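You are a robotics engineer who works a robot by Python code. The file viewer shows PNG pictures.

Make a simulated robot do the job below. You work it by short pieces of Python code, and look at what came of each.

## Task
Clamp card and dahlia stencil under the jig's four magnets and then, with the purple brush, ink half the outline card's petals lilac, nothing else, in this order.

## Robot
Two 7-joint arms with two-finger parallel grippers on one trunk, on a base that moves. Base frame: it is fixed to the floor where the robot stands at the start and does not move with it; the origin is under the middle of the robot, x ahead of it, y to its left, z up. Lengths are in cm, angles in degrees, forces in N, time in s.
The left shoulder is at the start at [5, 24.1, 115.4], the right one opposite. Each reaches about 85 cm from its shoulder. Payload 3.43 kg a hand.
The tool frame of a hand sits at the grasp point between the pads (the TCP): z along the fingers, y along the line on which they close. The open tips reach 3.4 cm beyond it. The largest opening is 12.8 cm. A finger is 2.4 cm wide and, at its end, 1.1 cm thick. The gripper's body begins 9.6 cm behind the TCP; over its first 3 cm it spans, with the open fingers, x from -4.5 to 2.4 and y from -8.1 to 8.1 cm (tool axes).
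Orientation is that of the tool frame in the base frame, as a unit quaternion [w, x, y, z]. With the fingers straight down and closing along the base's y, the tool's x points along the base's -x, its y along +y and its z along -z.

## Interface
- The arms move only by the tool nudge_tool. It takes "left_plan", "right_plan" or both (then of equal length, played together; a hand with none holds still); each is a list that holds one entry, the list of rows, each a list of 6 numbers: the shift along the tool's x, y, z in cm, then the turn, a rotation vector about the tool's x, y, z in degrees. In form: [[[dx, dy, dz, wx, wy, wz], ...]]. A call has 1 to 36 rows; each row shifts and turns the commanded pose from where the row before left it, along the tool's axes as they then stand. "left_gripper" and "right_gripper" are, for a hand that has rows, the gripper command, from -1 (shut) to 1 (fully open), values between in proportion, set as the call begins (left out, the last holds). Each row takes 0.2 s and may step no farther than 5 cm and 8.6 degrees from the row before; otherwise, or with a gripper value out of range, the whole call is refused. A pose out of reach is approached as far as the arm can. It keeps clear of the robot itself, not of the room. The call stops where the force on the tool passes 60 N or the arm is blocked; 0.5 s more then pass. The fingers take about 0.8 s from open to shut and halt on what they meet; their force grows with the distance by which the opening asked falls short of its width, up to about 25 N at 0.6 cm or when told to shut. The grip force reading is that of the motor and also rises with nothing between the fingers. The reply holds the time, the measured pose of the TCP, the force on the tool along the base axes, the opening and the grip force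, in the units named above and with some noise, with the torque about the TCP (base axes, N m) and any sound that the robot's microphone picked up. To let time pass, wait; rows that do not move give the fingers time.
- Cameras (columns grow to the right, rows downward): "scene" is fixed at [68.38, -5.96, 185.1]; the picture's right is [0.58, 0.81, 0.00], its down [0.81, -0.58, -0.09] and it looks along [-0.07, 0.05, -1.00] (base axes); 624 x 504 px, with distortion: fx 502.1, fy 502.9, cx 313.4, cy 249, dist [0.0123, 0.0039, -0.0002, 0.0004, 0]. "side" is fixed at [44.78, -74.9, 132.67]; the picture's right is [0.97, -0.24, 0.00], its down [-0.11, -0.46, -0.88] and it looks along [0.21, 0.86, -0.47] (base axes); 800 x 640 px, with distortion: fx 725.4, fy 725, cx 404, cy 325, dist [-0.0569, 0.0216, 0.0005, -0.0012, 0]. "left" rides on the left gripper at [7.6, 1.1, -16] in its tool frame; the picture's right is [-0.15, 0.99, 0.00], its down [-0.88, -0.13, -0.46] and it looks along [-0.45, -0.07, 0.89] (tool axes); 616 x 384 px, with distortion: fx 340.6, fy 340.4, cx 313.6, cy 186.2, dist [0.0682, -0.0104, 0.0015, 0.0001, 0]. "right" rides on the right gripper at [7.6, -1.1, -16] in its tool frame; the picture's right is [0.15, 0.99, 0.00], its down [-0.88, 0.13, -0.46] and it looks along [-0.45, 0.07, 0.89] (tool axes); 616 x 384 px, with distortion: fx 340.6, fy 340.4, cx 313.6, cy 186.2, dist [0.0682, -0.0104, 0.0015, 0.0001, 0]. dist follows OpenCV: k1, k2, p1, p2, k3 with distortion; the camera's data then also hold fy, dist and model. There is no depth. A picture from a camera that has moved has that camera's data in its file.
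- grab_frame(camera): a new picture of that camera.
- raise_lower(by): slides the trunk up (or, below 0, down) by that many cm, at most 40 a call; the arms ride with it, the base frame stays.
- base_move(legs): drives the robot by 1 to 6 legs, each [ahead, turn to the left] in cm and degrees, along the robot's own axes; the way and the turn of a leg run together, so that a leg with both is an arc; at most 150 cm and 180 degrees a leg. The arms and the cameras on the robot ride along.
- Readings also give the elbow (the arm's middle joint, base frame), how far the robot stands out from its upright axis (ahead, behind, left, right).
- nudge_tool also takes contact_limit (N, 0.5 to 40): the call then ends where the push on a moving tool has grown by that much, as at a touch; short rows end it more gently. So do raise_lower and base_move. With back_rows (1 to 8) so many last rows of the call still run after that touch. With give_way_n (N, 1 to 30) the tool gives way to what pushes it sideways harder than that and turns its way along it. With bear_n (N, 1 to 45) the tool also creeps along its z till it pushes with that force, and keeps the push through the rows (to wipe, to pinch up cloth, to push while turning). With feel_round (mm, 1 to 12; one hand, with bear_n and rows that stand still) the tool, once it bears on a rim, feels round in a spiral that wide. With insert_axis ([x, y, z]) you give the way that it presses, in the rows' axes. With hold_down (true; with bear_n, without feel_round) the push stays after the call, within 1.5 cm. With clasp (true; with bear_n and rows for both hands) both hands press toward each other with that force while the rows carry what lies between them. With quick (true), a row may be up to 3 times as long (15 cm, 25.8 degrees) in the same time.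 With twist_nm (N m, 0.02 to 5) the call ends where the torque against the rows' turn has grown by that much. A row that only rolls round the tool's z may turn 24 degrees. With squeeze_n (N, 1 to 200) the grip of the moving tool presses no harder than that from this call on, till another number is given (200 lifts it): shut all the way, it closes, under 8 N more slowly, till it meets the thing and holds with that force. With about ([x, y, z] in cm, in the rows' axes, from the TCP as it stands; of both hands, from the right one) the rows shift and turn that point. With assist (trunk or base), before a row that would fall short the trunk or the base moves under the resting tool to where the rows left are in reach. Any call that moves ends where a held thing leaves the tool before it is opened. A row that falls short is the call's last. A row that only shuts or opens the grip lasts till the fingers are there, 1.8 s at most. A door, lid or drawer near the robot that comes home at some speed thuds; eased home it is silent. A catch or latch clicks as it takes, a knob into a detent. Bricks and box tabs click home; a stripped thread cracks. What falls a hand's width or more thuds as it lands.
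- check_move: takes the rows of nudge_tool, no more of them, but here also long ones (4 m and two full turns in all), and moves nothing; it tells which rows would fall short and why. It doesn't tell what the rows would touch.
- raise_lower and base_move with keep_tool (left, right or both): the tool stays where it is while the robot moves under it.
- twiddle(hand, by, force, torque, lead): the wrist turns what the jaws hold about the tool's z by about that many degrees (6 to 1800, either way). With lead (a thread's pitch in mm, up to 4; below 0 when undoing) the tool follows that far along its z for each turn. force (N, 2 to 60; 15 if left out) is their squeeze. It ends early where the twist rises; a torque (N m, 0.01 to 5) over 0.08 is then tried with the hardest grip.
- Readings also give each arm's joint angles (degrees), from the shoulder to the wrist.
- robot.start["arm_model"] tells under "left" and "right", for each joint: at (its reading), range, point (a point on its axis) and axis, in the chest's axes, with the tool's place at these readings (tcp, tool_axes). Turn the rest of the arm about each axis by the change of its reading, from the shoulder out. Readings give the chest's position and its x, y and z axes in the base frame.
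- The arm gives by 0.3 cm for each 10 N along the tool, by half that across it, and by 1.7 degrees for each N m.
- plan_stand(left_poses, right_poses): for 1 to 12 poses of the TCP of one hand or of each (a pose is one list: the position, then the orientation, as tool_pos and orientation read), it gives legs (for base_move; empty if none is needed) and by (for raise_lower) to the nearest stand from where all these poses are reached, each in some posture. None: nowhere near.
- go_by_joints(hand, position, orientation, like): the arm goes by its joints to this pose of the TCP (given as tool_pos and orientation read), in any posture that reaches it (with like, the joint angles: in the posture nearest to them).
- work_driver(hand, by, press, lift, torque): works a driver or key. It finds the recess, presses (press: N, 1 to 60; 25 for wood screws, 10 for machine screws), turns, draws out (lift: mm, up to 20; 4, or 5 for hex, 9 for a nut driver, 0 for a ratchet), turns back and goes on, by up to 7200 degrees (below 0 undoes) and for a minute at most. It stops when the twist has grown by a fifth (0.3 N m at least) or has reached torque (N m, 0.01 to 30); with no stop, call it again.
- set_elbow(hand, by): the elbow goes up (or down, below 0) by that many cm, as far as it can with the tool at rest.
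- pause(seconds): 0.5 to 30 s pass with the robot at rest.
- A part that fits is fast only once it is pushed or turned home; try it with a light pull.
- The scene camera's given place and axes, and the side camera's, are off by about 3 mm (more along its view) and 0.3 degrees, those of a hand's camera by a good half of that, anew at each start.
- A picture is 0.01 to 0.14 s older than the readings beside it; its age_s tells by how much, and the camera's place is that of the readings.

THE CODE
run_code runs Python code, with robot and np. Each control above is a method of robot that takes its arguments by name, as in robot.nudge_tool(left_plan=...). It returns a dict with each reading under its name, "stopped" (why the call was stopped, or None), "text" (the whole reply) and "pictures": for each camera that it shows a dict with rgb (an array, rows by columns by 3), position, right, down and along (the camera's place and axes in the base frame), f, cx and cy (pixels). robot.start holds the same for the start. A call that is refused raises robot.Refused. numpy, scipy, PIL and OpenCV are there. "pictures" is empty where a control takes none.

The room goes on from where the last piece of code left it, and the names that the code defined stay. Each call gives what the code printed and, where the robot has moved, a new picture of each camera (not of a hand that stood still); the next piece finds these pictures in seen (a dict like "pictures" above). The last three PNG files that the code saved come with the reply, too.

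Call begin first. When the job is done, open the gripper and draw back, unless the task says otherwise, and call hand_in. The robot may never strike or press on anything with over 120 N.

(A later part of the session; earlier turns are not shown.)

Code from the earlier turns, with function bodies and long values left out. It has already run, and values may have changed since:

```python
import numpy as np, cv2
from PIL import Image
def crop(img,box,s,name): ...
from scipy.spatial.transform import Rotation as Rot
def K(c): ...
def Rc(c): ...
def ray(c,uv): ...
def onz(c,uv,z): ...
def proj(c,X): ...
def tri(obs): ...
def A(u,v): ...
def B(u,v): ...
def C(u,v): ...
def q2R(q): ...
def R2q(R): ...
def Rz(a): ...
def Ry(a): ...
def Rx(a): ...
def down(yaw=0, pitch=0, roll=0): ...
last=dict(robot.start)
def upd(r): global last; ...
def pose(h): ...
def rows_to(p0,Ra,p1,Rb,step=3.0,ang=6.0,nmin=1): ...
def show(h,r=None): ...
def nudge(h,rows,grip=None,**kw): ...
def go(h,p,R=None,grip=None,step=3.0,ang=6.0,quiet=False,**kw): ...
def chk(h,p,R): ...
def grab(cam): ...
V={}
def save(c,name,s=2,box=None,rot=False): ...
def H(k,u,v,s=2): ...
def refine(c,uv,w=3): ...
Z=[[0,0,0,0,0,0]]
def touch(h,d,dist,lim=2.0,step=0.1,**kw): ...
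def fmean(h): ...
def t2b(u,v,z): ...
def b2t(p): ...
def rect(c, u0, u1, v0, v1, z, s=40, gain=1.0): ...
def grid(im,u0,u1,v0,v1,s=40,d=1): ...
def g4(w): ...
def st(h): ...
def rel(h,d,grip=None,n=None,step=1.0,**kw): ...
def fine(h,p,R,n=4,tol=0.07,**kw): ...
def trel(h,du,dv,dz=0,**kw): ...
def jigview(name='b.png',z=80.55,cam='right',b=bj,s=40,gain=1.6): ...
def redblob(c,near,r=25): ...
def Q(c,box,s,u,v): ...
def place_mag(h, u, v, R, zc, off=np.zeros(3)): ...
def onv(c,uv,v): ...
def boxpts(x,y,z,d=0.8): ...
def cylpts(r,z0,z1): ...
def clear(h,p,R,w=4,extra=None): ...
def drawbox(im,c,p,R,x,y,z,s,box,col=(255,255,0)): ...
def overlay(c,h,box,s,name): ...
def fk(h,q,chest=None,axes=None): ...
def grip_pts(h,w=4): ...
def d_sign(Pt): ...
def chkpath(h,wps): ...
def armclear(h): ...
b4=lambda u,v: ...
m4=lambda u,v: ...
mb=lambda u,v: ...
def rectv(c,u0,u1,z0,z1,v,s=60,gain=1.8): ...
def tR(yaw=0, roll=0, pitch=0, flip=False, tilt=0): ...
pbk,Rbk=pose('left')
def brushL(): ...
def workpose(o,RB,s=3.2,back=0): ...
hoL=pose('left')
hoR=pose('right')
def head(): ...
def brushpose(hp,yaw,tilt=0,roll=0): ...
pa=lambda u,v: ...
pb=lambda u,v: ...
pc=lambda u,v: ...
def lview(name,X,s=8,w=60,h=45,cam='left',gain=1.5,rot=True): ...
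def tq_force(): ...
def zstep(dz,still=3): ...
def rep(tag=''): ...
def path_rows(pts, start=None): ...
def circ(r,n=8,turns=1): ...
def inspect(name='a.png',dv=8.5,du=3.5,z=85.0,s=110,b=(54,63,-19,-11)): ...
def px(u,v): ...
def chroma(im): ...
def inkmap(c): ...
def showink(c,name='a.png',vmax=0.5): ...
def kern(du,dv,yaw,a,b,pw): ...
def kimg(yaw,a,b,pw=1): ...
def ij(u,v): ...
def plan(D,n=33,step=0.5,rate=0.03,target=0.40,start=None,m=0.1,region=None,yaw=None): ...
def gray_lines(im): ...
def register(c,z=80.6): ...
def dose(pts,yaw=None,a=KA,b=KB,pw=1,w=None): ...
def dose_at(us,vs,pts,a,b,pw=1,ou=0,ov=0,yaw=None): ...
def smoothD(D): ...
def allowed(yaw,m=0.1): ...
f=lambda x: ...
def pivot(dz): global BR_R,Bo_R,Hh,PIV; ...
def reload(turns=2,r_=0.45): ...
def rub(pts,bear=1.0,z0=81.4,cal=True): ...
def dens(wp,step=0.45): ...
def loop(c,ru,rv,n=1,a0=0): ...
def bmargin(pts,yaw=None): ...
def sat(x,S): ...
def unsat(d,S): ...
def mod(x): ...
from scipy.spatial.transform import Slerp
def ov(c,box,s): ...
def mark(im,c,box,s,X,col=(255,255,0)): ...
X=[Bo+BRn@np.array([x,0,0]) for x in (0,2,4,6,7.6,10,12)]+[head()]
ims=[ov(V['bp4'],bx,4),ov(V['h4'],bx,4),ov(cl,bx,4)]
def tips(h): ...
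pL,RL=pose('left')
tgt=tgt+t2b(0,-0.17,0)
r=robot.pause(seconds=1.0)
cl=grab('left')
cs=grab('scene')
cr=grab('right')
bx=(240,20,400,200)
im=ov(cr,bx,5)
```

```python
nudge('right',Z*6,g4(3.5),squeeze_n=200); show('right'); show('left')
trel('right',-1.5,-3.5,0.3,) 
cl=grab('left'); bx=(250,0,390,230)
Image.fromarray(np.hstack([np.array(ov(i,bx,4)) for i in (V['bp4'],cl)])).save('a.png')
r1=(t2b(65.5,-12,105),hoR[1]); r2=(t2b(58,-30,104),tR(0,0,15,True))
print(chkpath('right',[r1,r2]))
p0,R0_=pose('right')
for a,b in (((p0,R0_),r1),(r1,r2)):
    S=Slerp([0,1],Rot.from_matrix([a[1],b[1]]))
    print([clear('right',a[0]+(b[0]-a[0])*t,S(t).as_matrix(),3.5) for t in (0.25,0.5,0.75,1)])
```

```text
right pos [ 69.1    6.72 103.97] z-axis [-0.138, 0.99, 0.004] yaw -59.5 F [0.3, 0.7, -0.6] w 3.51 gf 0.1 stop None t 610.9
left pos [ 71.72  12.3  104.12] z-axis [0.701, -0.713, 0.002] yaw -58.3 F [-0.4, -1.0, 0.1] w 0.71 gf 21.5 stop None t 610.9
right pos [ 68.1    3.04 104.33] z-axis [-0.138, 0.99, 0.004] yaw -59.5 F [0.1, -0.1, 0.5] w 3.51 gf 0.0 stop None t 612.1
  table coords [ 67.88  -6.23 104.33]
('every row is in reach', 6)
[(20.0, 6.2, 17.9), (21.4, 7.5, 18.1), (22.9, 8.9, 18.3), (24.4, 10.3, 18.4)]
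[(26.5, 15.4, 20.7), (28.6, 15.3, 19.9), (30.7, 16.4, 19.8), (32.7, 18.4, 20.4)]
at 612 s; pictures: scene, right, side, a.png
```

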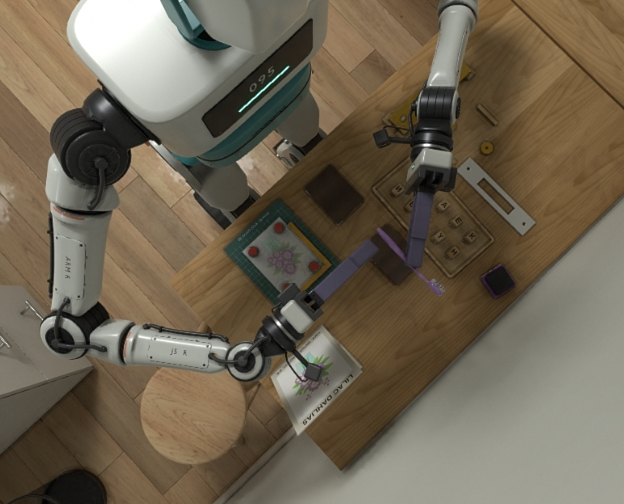

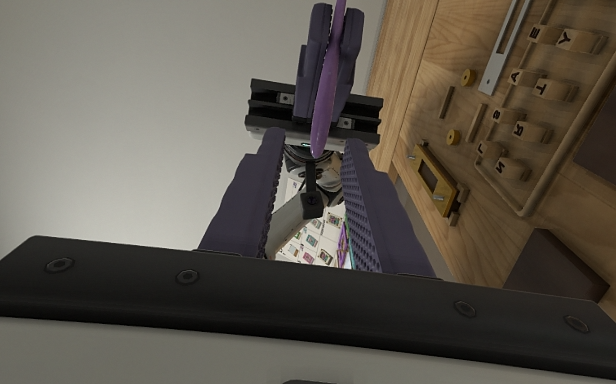

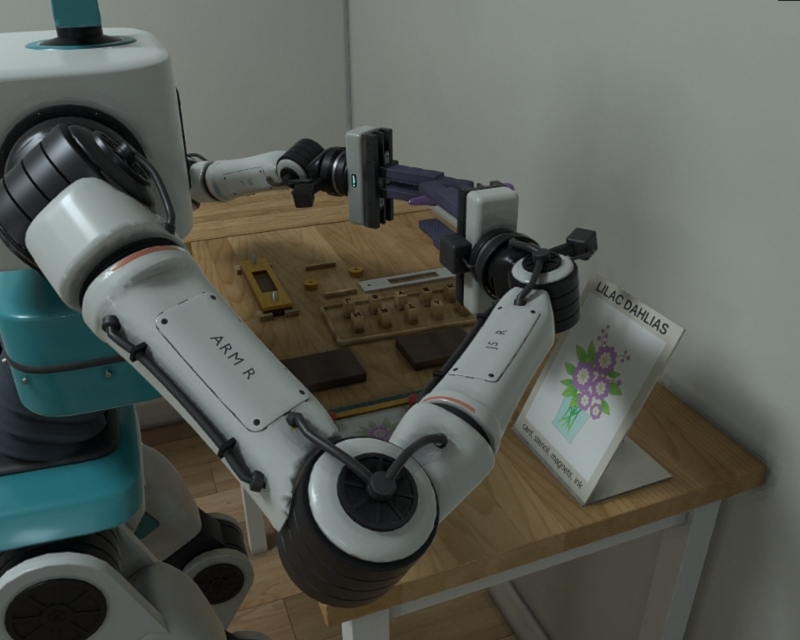

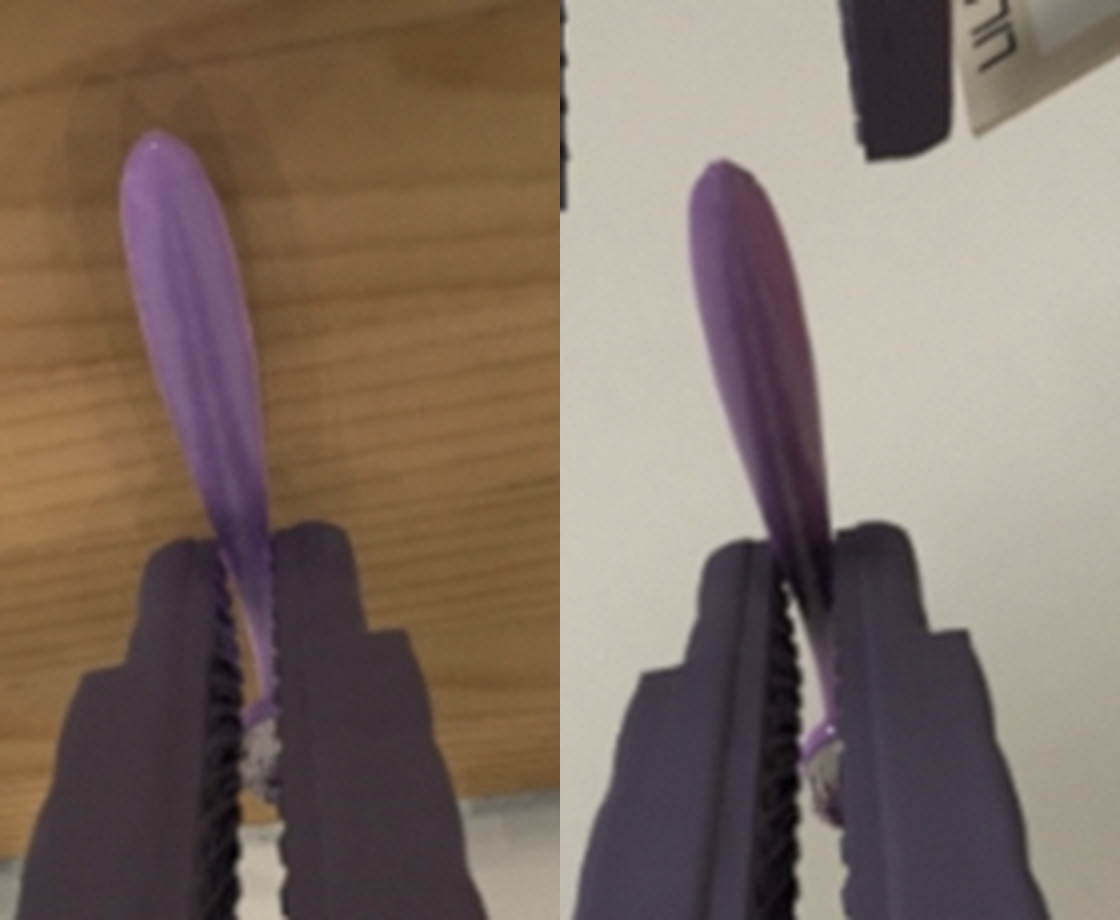

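```python
go('right',*r1,step=2,ang=4,quiet=True); armclear('right')
go('right',*r2,step=2.5,ang=5); armclear('right')
r3=(t2b(52,-40,104),tR(0,0,15,True)); print(chkpath('right',[r3]))
go('right',*r3,step=2.5); armclear('right')
l1=(t2b(72.5,2,103),tR(0,-45,37)); l2=(t2b(72,-1,97),tR(0,0,37)); l3=(t2b(75,-8,90),Rbk); l4=(pbk+[0,0,2.5],Rbk)
print(chkpath('left',[l1,l2,l3,l4,(pbk,Rbk)]))
print([clear('left',*l,0.7) for l in (l1,l2,l3,l4,(pbk,Rbk))])
go('left',*l1,step=2,ang=4,quiet=True); armclear('left')
go('left',*l2,step=2,ang=4); armclear('left')
```

```text
elbow [ 36.18 -52.66 104.81] wrist [ 60.43 -35.01 104.85] forearm-sign 17.0 joints [19.2, 68.8, -30.6, 120.4, -24.1, 38.4, 1.7] hand (24.5, 10.4, 18.3)
right pos [ 61.56 -21.78 104.08] z-axis [0.256, 0.035, -0.966] yaw -172.2 F [-0.4, -0.5, -0.7] w 3.51 gf 0.1 stop None t 617.6
  elbow [ 39.67 -53.84 113.04] wrist [ 51.94 -29.94 126.88] forearm-sign 35.6 joints [65.5, 74.9, -33.3, 138.7, -82.3, 109.2, 60.5] hand (32.7, 18.4, 20.5)
('every row is in reach', 2)
right pos [ 56.95 -32.71 104.21] z-axis [0.254, 0.037, -0.967] yaw -172.1 F [0.7, -0.6, -0.3] w 3.51 gf 0.1 stop None t 619.1
  elbow [ 18.8  -51.73 122.5 ] wrist [ 45.93 -40.2  127.02] forearm-sign 41.0 joints [65.8, 118.5, -44.3, 138.9, -70.7, 83.4, 26.6] hand (38.7, 26.0, 20.6)
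('every row is in reach', 10)
[(21.2, 18.1, 19.5), (21.7, 15.7, 13.6), (18.7, 7.6, 6.6), (13.7, 3.1, 2.5), (13.7, 2.1, 0.0)]
  elbow [ 52.8   42.37 104.68] wrist [ 58.08  15.27 116.38] forearm-sign 39.3 joints [61.7, 38.7, -58.1, 130.1, -133.8, 69.6, -81.7] hand (21.4, 18.2, 19.6)
left pos [71.55  8.86 97.06] z-axis [0.597, 0.081, -0.798] yaw 7.8 F [0.2, -0.3, -0.4] w 0.7 gf 20.9 stop None t 624.7
  elbow [ 60.52  28.63 112.12] wrist [ 57.87  -0.91 115.9 ] forearm-sign 28.9 joints [82.7, 12.0, -83.0, 112.1, -131.9, 101.5, -87.3] hand (21.6, 15.7, 13.6)
at 625 s; pictures: scene, right, left, side
```

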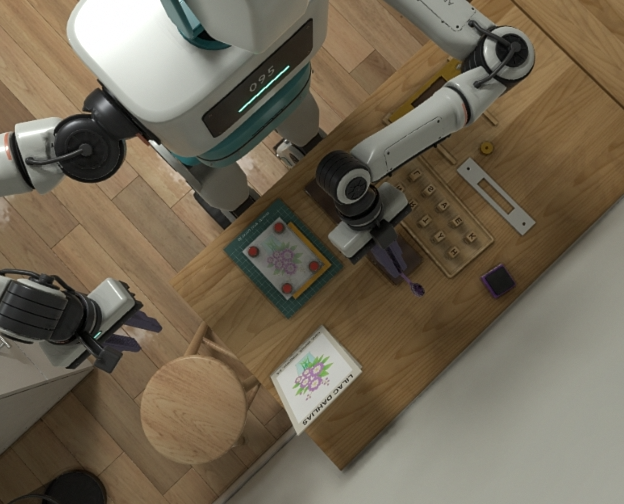

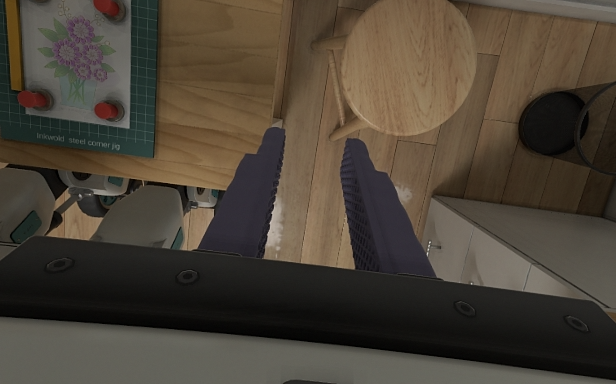

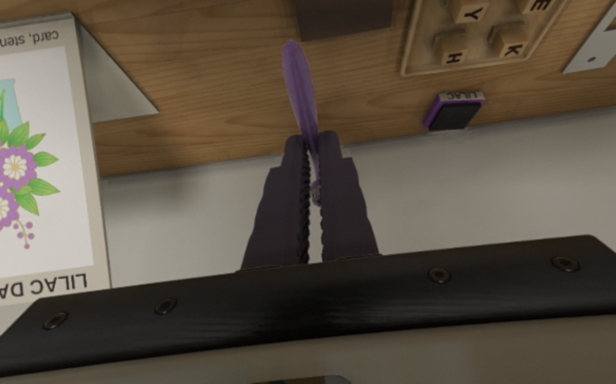

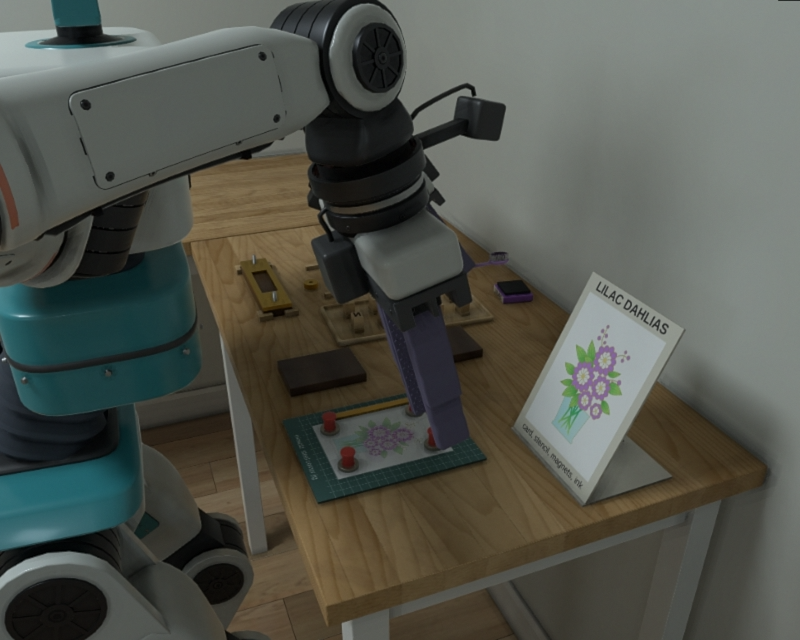

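```python
pdn=pbk+t2b(0,0.35,0)
go('left',*l3,step=2,quiet=True); armclear('left')
go('left',pdn+[0,0,2.5],Rbk,step=1.2,contact_limit=5); armclear('left'); st('left')
cl=grab('left'); bx=(250,0,390,230)
Image.fromarray(np.hstack([np.array(ov(i,bx,4)) for i in (V['bp4'],cl)])).save('a.png')
cs=grab('side'); save(cs,'b.png',5,(430,280,620,440))
```

```text
elbow [ 60.96  22.19 110.05] wrist [ 60.66  -7.95 108.8 ] forearm-sign 20.4 joints [80.5, -0.5, -93.0, 93.2, -136.6, 90.4, -85.6] hand (18.9, 7.6, 6.5)
left pos [80.95 -0.22 85.88] z-axis [0.6, 0.087, -0.795] yaw 7.8 F [-0.4, -0.3, 0.6] w 0.7 gf 21.1 stop None t 629.6
  elbow [ 59.78  17.81 108.78] wrist [ 65.86 -11.33 104.64] forearm-sign 13.2 joints [77.8, -8.4, -95.7, 72.7, -138.1, 79.8, -92.1] hand (13.5, 2.9, 2.4)
  table coords [ 80.17 -11.2   85.88]
at 630 s; pictures: scene, left, side, a.png, b.png
```

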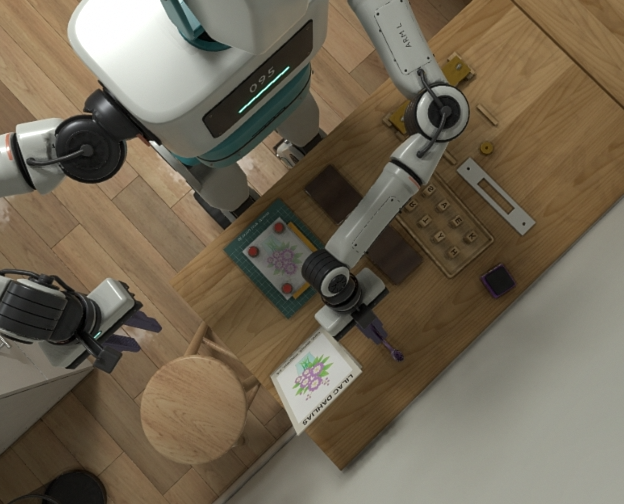

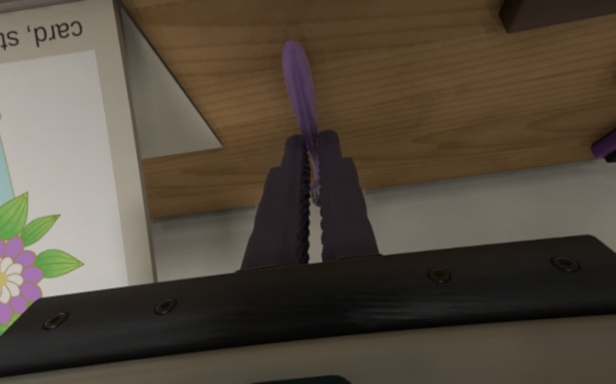

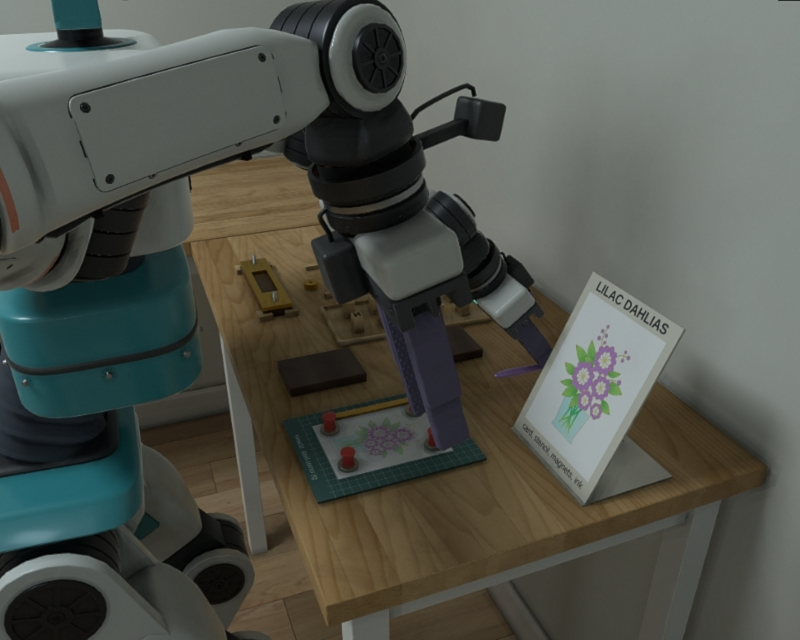

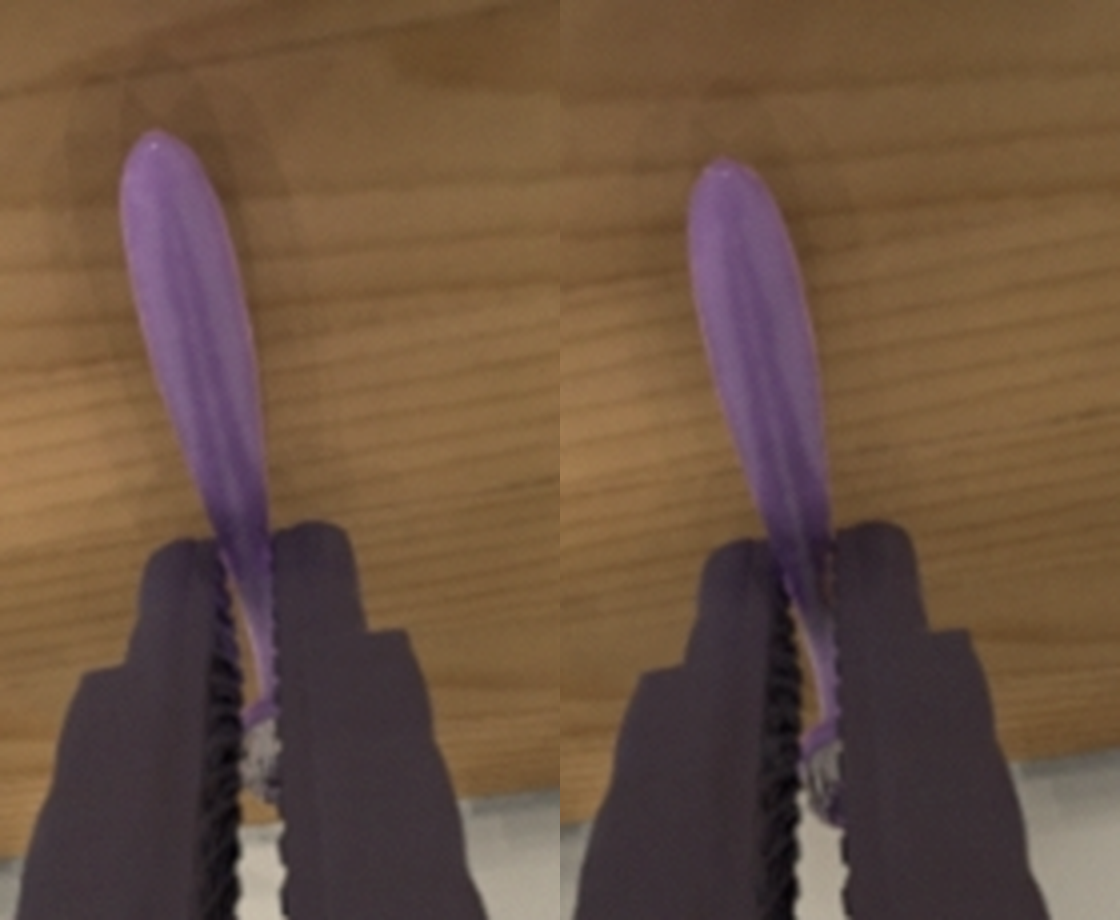

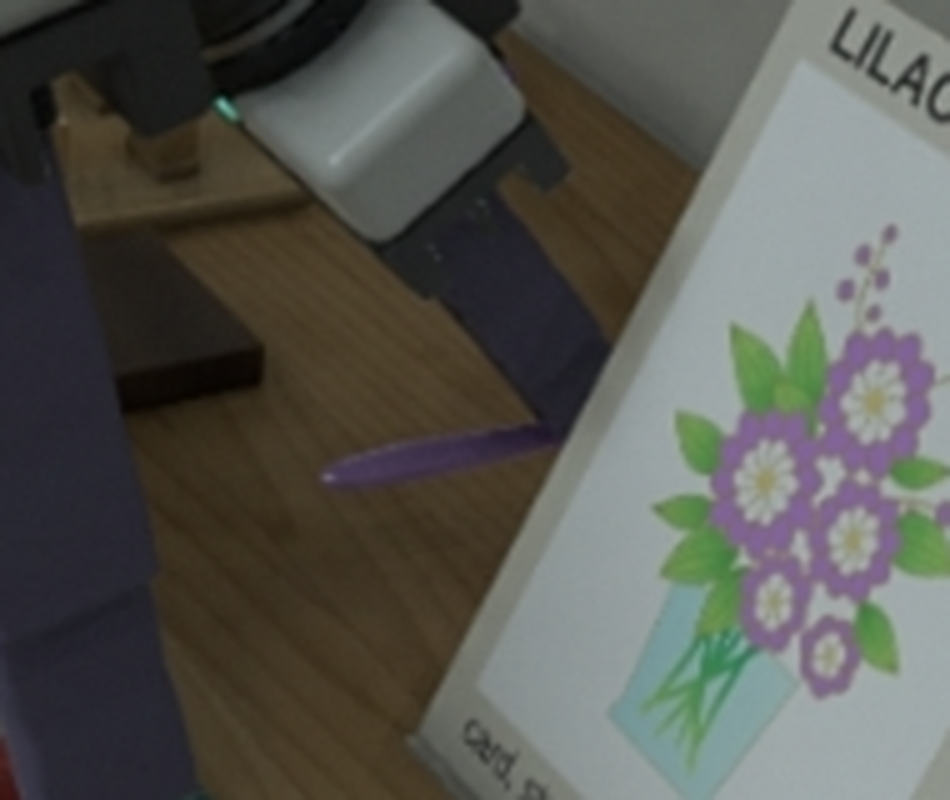

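```python
go('left',pdn+[0,0,0.7],Rbk,step=0.6,quiet=True,contact_limit=4)
r=touch('left',[0,0,-1],1.0,lim=2.0,step=0.06); st('left')
r=robot.pause(seconds=0.6); print(r['left_mean force'])
assert pose('left')[0][2]<83.7
nudge('left',Z*5,g4(1.3),squeeze_n=200); show('left')
nudge('left',Z*4,g4(3.0)); show('left')
cl=grab('left'); bx=(250,0,390,230)
Image.fromarray(np.hstack([np.array(ov(i,bx,4)) for i in (V['bp3'],cl)])).save('a.png')
```

```text
left pos [80.6  -0.57 83.42] z-axis [0.597, 0.078, -0.798] yaw 7.6 F [0.5, 0.4, 1.4] w 0.7 gf 20.9 stop stopped in row 17 (left hand): the force on the tool changed by as much as was asked; the commanded pose now lies on the row's line, as far along as the tool got t 634.6
  table coords [ 79.78 -11.5   83.42]
[0.25, -0.02, 0.13]
left pos [80.6  -0.57 83.42] z-axis [0.597, 0.078, -0.798] yaw 7.7 F [0.0, -0.5, 1.2] w 1.32 gf 0.1 stop None t 636.7
left pos [80.6  -0.57 83.42] z-axis [0.597, 0.078, -0.798] yaw 7.7 F [-0.1, 0.0, 0.0] w 3.0 gf 0.1 stop None t 638.1
at 638 s; pictures: scene, left, side, a.png
```

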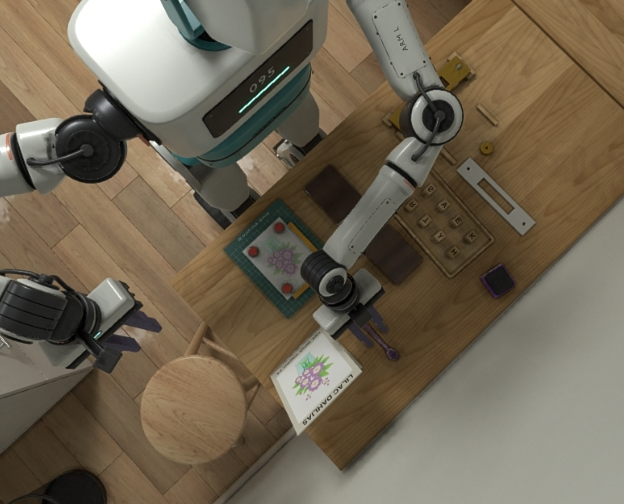

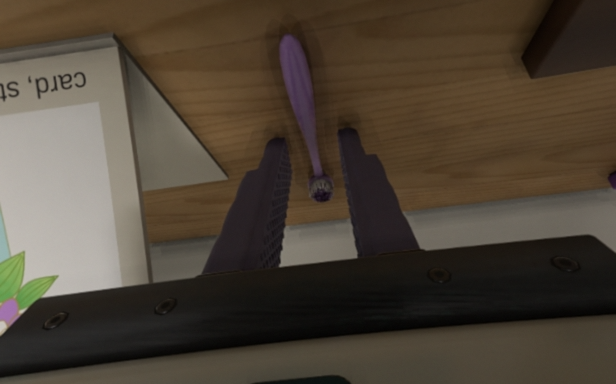

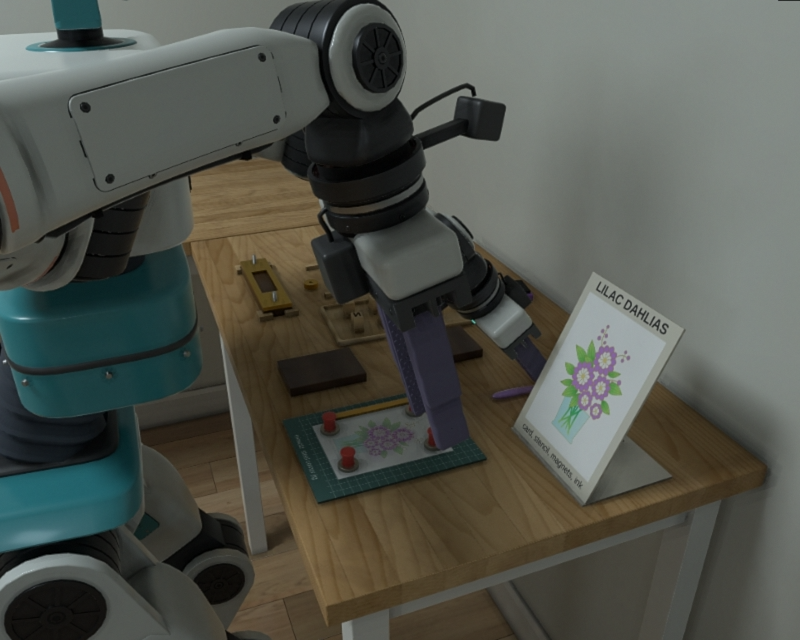

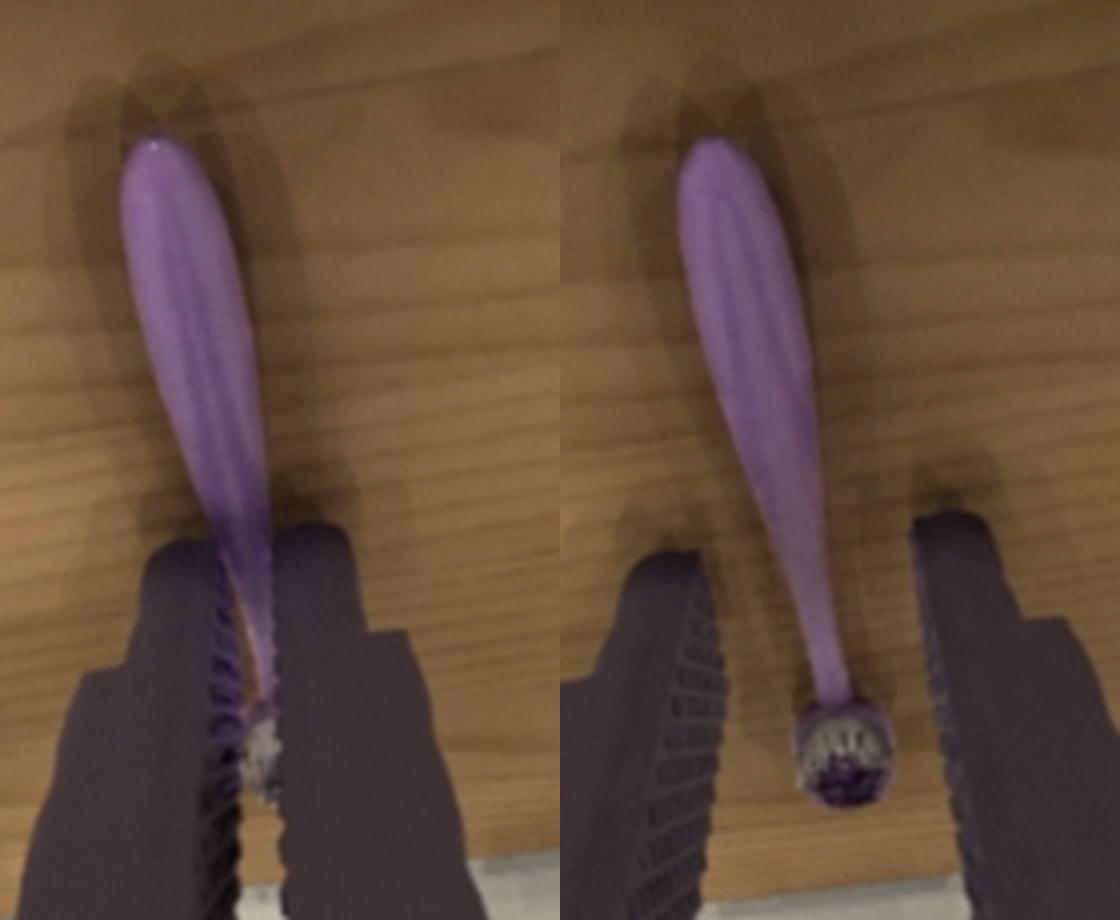

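```python
trel('left',-1.0,0.5,3.0)
go('left',*l3,step=1.5,quiet=True); go('left',*l2,step=2.5,quiet=True)
lp=(t2b(58,34,104),tR(0,0,15)); print(chkpath('left',[lp]))
go('left',*lp,step=3); nudge('left',Z*4,1.0); armclear('left')
v1=(t2b(54.5,-14.7,93),tR(0,0,-8,True)); print(chkpath('right',[(t2b(55,-22,102),tR(0,0,0,True)),v1]), clear('right',*v1,7))
go('right',t2b(55,-22,102),tR(0,0,0,True),grip=g4(7),step=3,quiet=True); go('right',*v1,step=2); armclear('right')
cr=grab('right'); b=(48,66,-22,-7)
Image.fromarray(grid(rect(cr,*b,80.6,s=55,gain=1.4),*b,s=55)).save('b.png')
```

```text
left pos [79.6  -0.11 86.38] z-axis [0.597, 0.078, -0.798] yaw 7.7 F [0.2, -0.6, 0.5] w 3.0 gf 0.1 stop None t 639.3
  table coords [ 78.85 -10.91  86.38]
('every row is in reach', 4)
left pos [ 52.82  41.47 103.98] z-axis [0.268, 0.037, -0.963] yaw 7.4 F [0.5, 1.2, 0.6] w 3.0 gf 0.0 stop None t 645.2
  elbow [ 32.93  55.09 116.55] wrist [ 51.73  33.84 126.75] forearm-sign 60.9 joints [92.8, 87.7, -65.5, 137.1, -81.5, 98.6, -130.4] hand (36.7, 48.4, 20.4)
('every row is in reach', 4) (29.3, 16.6, 9.5)
right pos [55.8  -7.34 92.86] z-axis [-0.137, -0.013, -0.99] yaw -172.3 F [-0.3, 0.3, -0.9] w 7.01 gf 0.1 stop None t 650.4
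  elbow [ 53.33 -44.32 111.64] wrist [ 57.54 -14.97 116.23] forearm-sign 24.3 joints [80.2, 44.8, -77.8, 131.3, -83.7, 98.8, 86.9] hand (29.5, 16.7, 9.3)
at 650 s; pictures: scene, right, left, side, b.png
```

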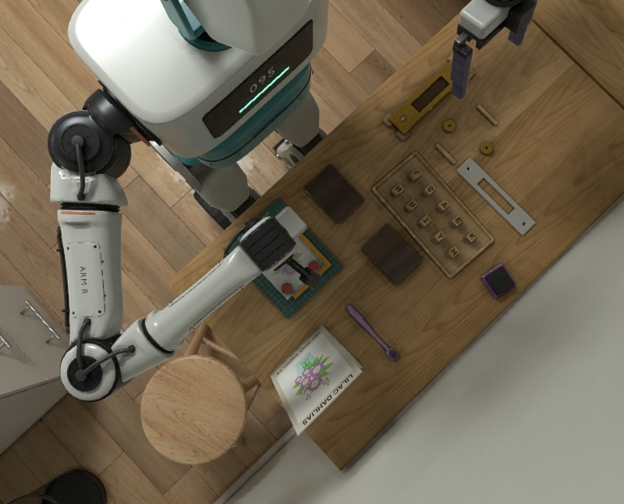

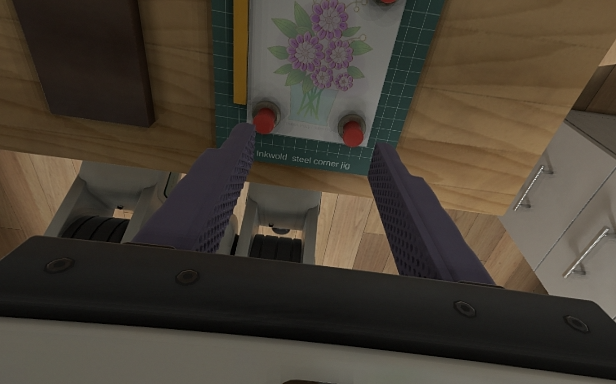

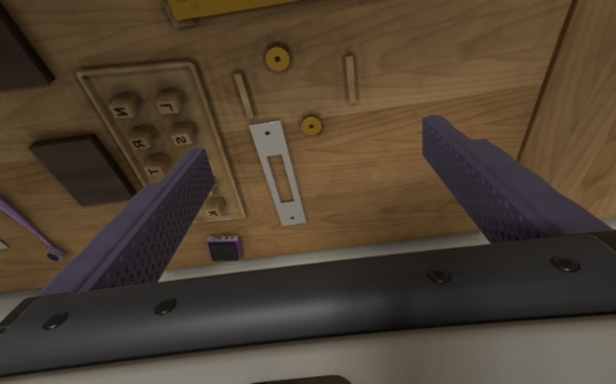

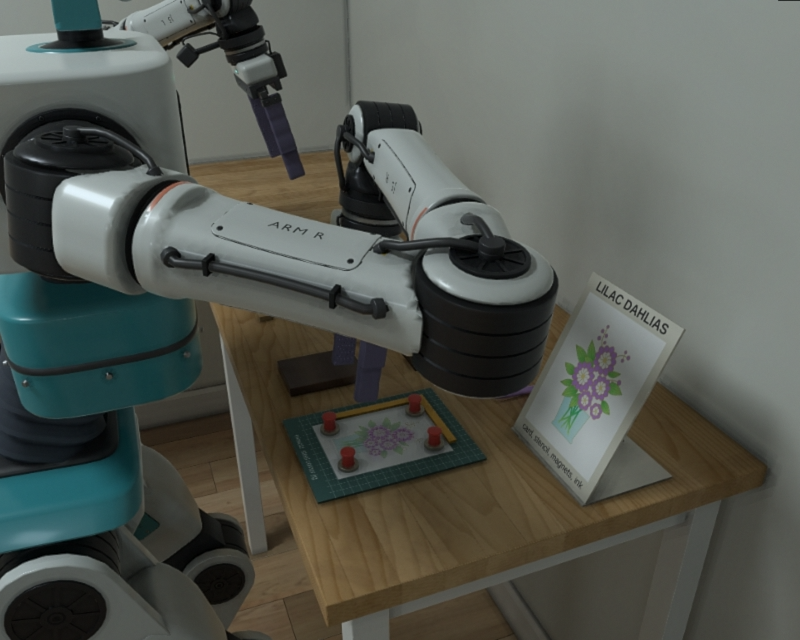

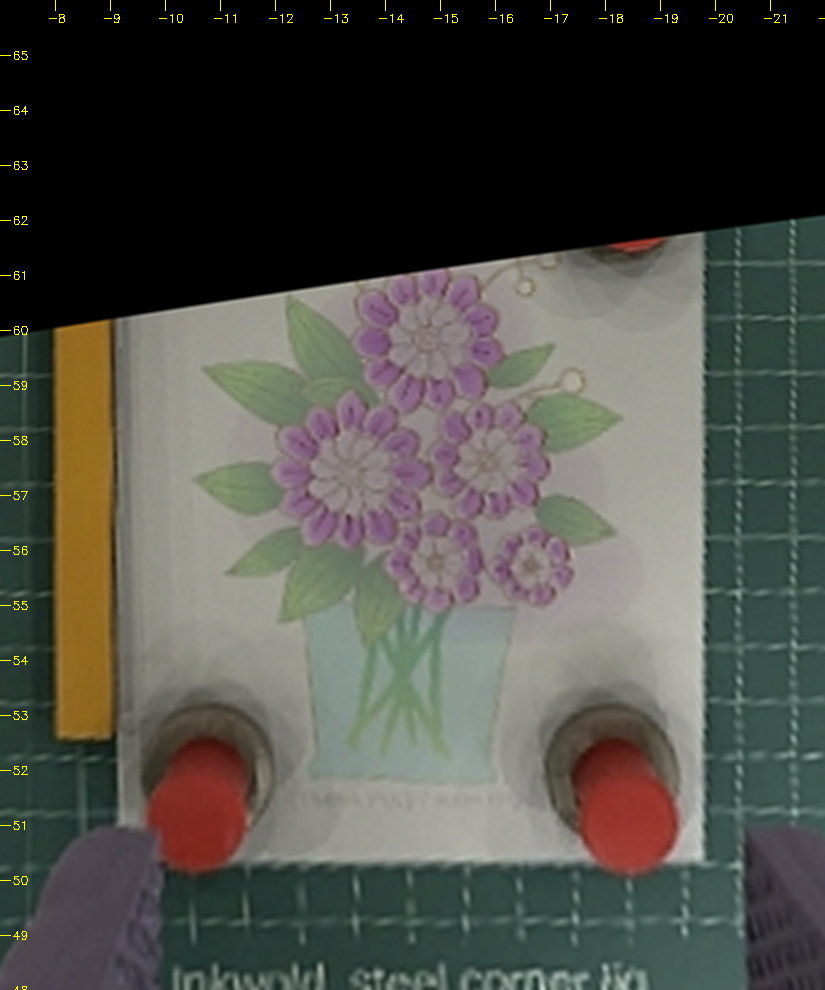

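```python
go('right',t2b(54.5,-14.7,93.5),tR(0,0,12,True),step=2,quiet=True)
cr=grab('right'); b=(48,66,-22,-7)
Image.fromarray(grid(rect(cr,*b,80.6,s=55,gain=1.4),*b,s=55)).save('b.png')
go('right',t2b(55,-22,103),tR(0,0,12,True),step=2.5,quiet=True)
go('right',t2b(55,-36,106),tR(0,0,15,True),grip=1.0,step=3); armclear('right')
robot.pause(seconds=1.0)
cs=grab('scene'); s0=robot.start['pictures']['scene']
bx=(200,60,560,450)
Image.fromarray(np.hstack([np.array(ov(i,bx,2)) for i in (s0,cs)])).save('a.png')
```

```text
right pos [56.79 -8.32 94.87] z-axis [0.155, 0.019, -0.988] yaw -172.0 F [0.4, 0.7, 0.7] w 12.81 gf 0.0 stop None t 652.9
  elbow [ 52.58 -45.56 113.6 ] wrist [ 51.46 -15.9  118.18] forearm-sign 27.4 joints [83.9, 47.8, -76.2, 143.7, -93.9, 99.8, 94.4] hand (33.8, 19.1, 11.3)
at 654 s; pictures: scene, right, side, b.png, a.png
```

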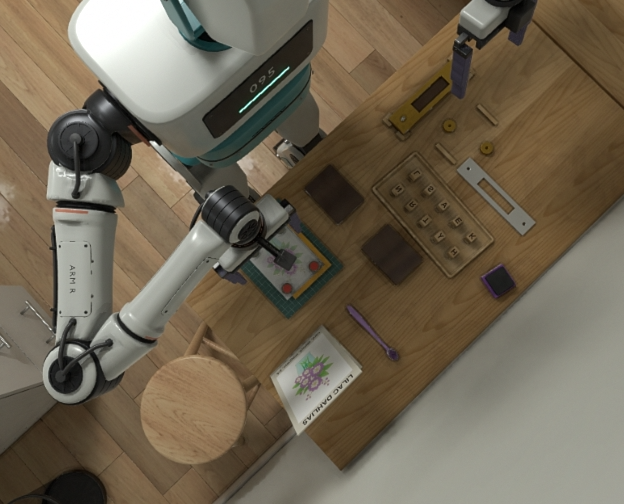

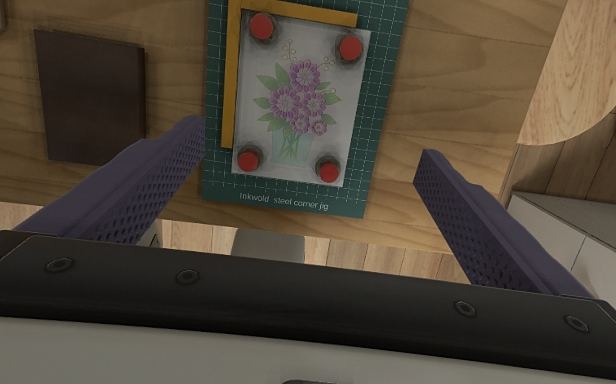

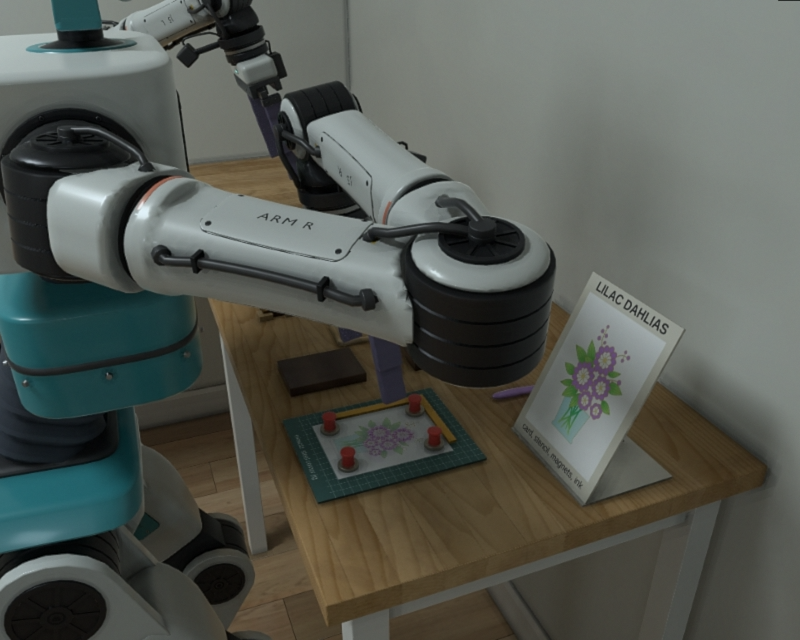

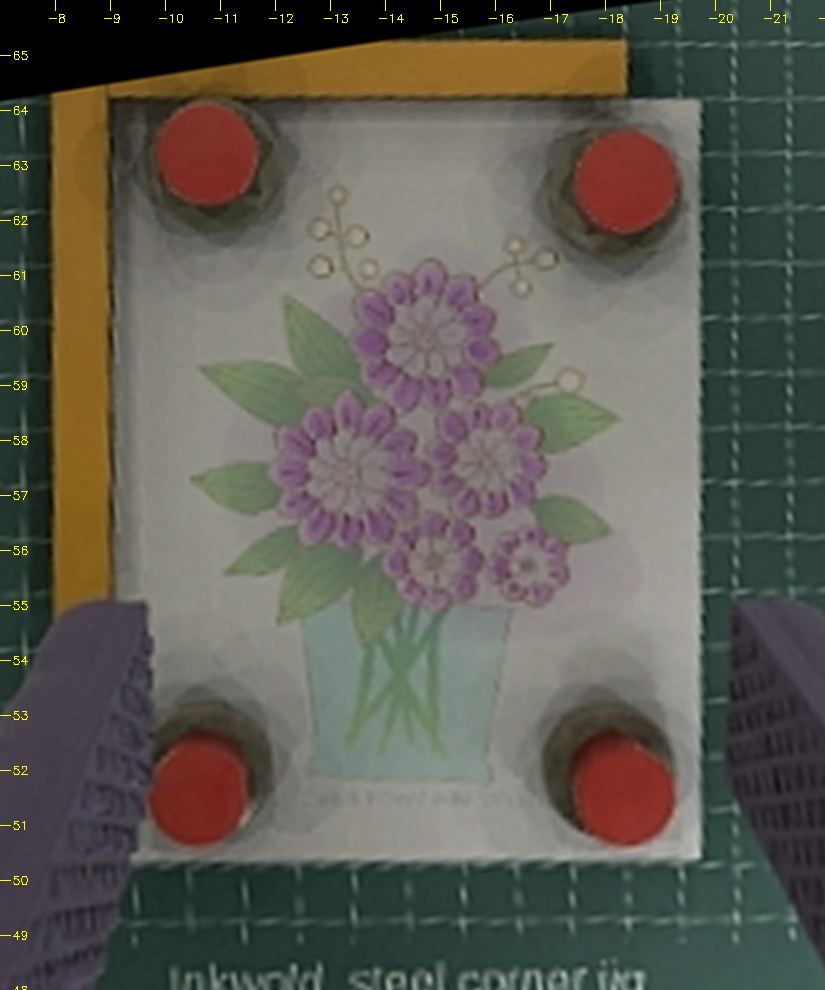

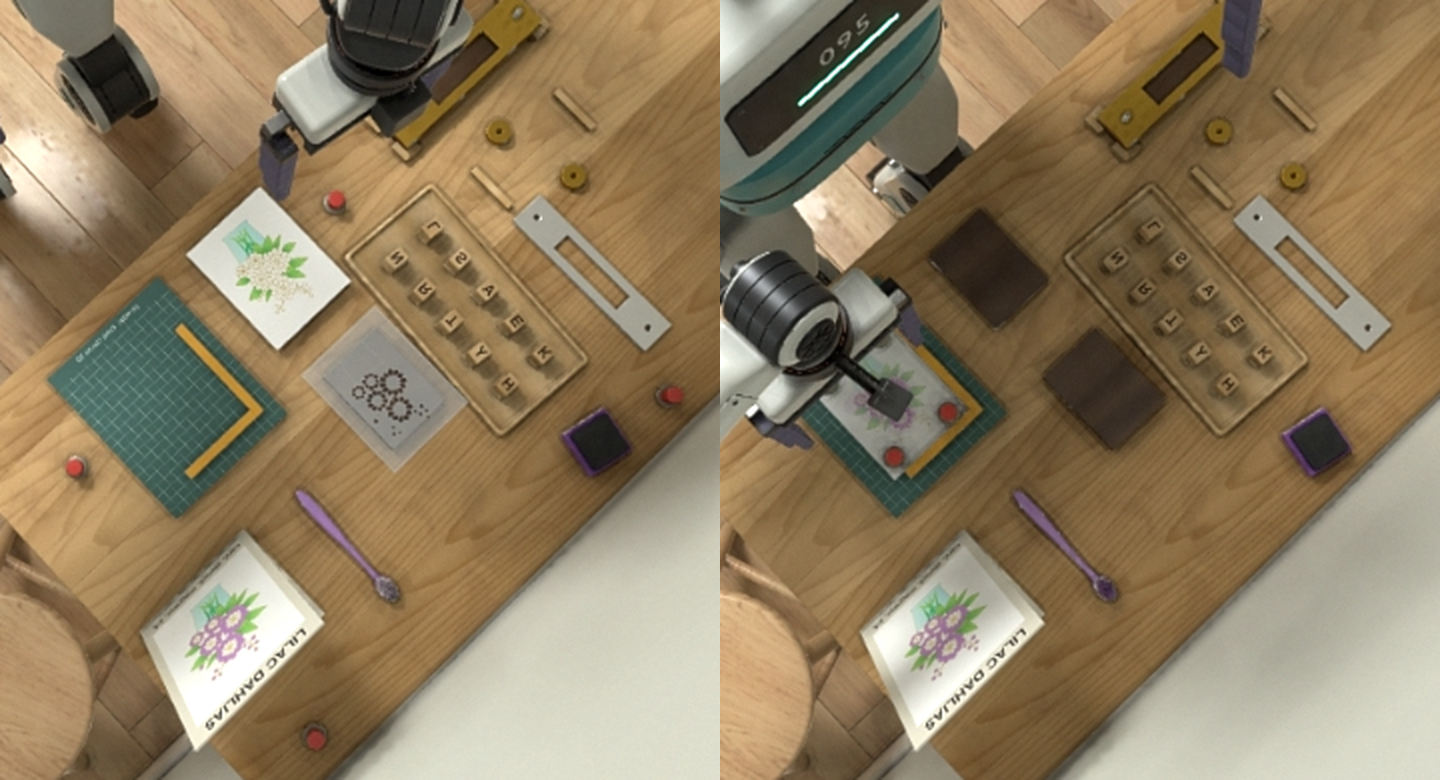

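```python
print(last['text'][:900])
p,R=pose('right'); print(b2t(p))
for name,wps in {'old':[(t2b(55,-22,103),tR(0,0,12,True))],
  'up':[(p+t2b(3,0,8),tR(0,0,0,True))],
  'up+side':[(p+t2b(3,0,8),tR(0,0,0,True)),(t2b(58,-30,105),tR(0,0,5,True)),(t2b(56,-38,106),tR(0,0,8,True))]}.items():
    print(name,chkpath('right',wps),[clear('right',*w,12.8) for w in wps])
```

```text
time_s: 652.9
left_tool_pos: [52.88, 41.51, 104.02]
left_orientation: [0.133, -0.066, 0.989, 0.01]
left_force: [-0.2, -0.2, -0.1]
left_ft_torque: [0.02, 0.02, -0.02]
left_gripper_width: 12.79
left_finger_force: 0.1
left_joint angles: [90.5, 87.4, -62.3, 136.8, -81.1, 99.3, -130.3]
left_elbow: [25.22, 59.4, 116.39]
right_tool_pos: [56.79, -8.32, 94.87]
right_orientation: [-0.004, 0.994, 0.07, 0.078]
right_force: [0.4, 0.7, 0.7]
right_ft_torque: [0.01, 0.02, 0.0]
right_gripper_width: 12.81
right_finger_force: 0.0
right_joint angles: [83.9, 47.8, -76.2, 143.7, -93.9, 99.8, 94.4]
right_elbow: [58.28, -38.0, 113.6]
right hand out of reach, approached as far as the arm can: row 1 (row 1: joint 4 at its end (1 is at the shoulder); short by 2.1 cm and 1.0 degrees)
right joints allow a turn about the tool's z of: [80.0, -260.0]
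trunk travel left (down, up): [-32.6, 7.5]
robot x, y, heading: [25.1
[ 55.14 -15.95  94.87]
old ('right hand would fall short: row 1, 2 (row 1: joint 4 at its end (1 is at the shoulder); short by 3.4 cm and 2.0 degrees; another posture of the arm reaches the last pose; with assist the robot looks for a place from which the rows are in reach)', 2) [(34.8, 20.7, 19.4)]
up ('every row is in reach', 1) [(28.4, 18.3, 19.5)]
up+side ('every row is in reach', 4) [(28.4, 18.3, 19.5), (29.8, 19.2, 21.5), (32.7, 21.7, 22.5)]
at 654 s; pictures: scene, side
```

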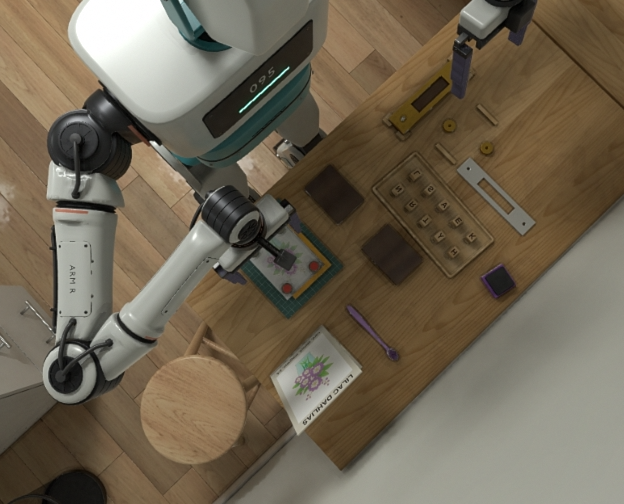

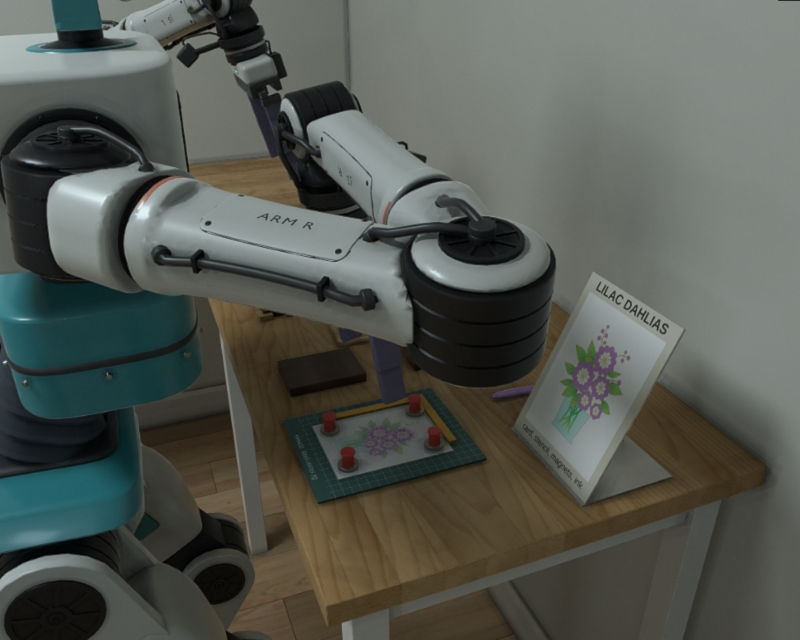

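```python
p,R=pose('right')
go('right',p+t2b(3,0,8),tR(0,0,0,True),step=2,quiet=True)
go('right',t2b(58,-30,105),tR(0,0,5,True),step=2.5,quiet=True)
go('right',t2b(56,-38,106),tR(0,0,8,True),step=2.5); armclear('right'); st('right'); show('left')
r=robot.pause(seconds=1.0)
cs=grab('scene'); bx=(200,60,560,450)
Image.fromarray(np.hstack([np.array(ov(i,bx,2)) for i in (s0,cs)])).save('a.png')
```

```text
right pos [ 60.72 -30.16 106.02] z-axis [0.133, 0.019, -0.991] yaw -172.1 F [0.0, -0.2, 0.0] w 12.81 gf 0.1 stop None t 658.4
  elbow [ 31.49 -54.97 116.56] wrist [ 52.9  -38.15 129.41] forearm-sign 37.1 joints [96.2, 91.0, -64.5, 128.6, -74.4, 108.5, 40.4] hand (32.5, 21.7, 22.5)
  table coords [ 56.07 -38.12 106.02]
left pos [ 52.89  41.53 104.01] z-axis [0.262, 0.037, -0.964] yaw 7.7 F [-0.2, 0.0, 0.2] w 12.79 gf 0.0 stop None t 658.4
at 659 s; pictures: scene, right, side, a.png
```

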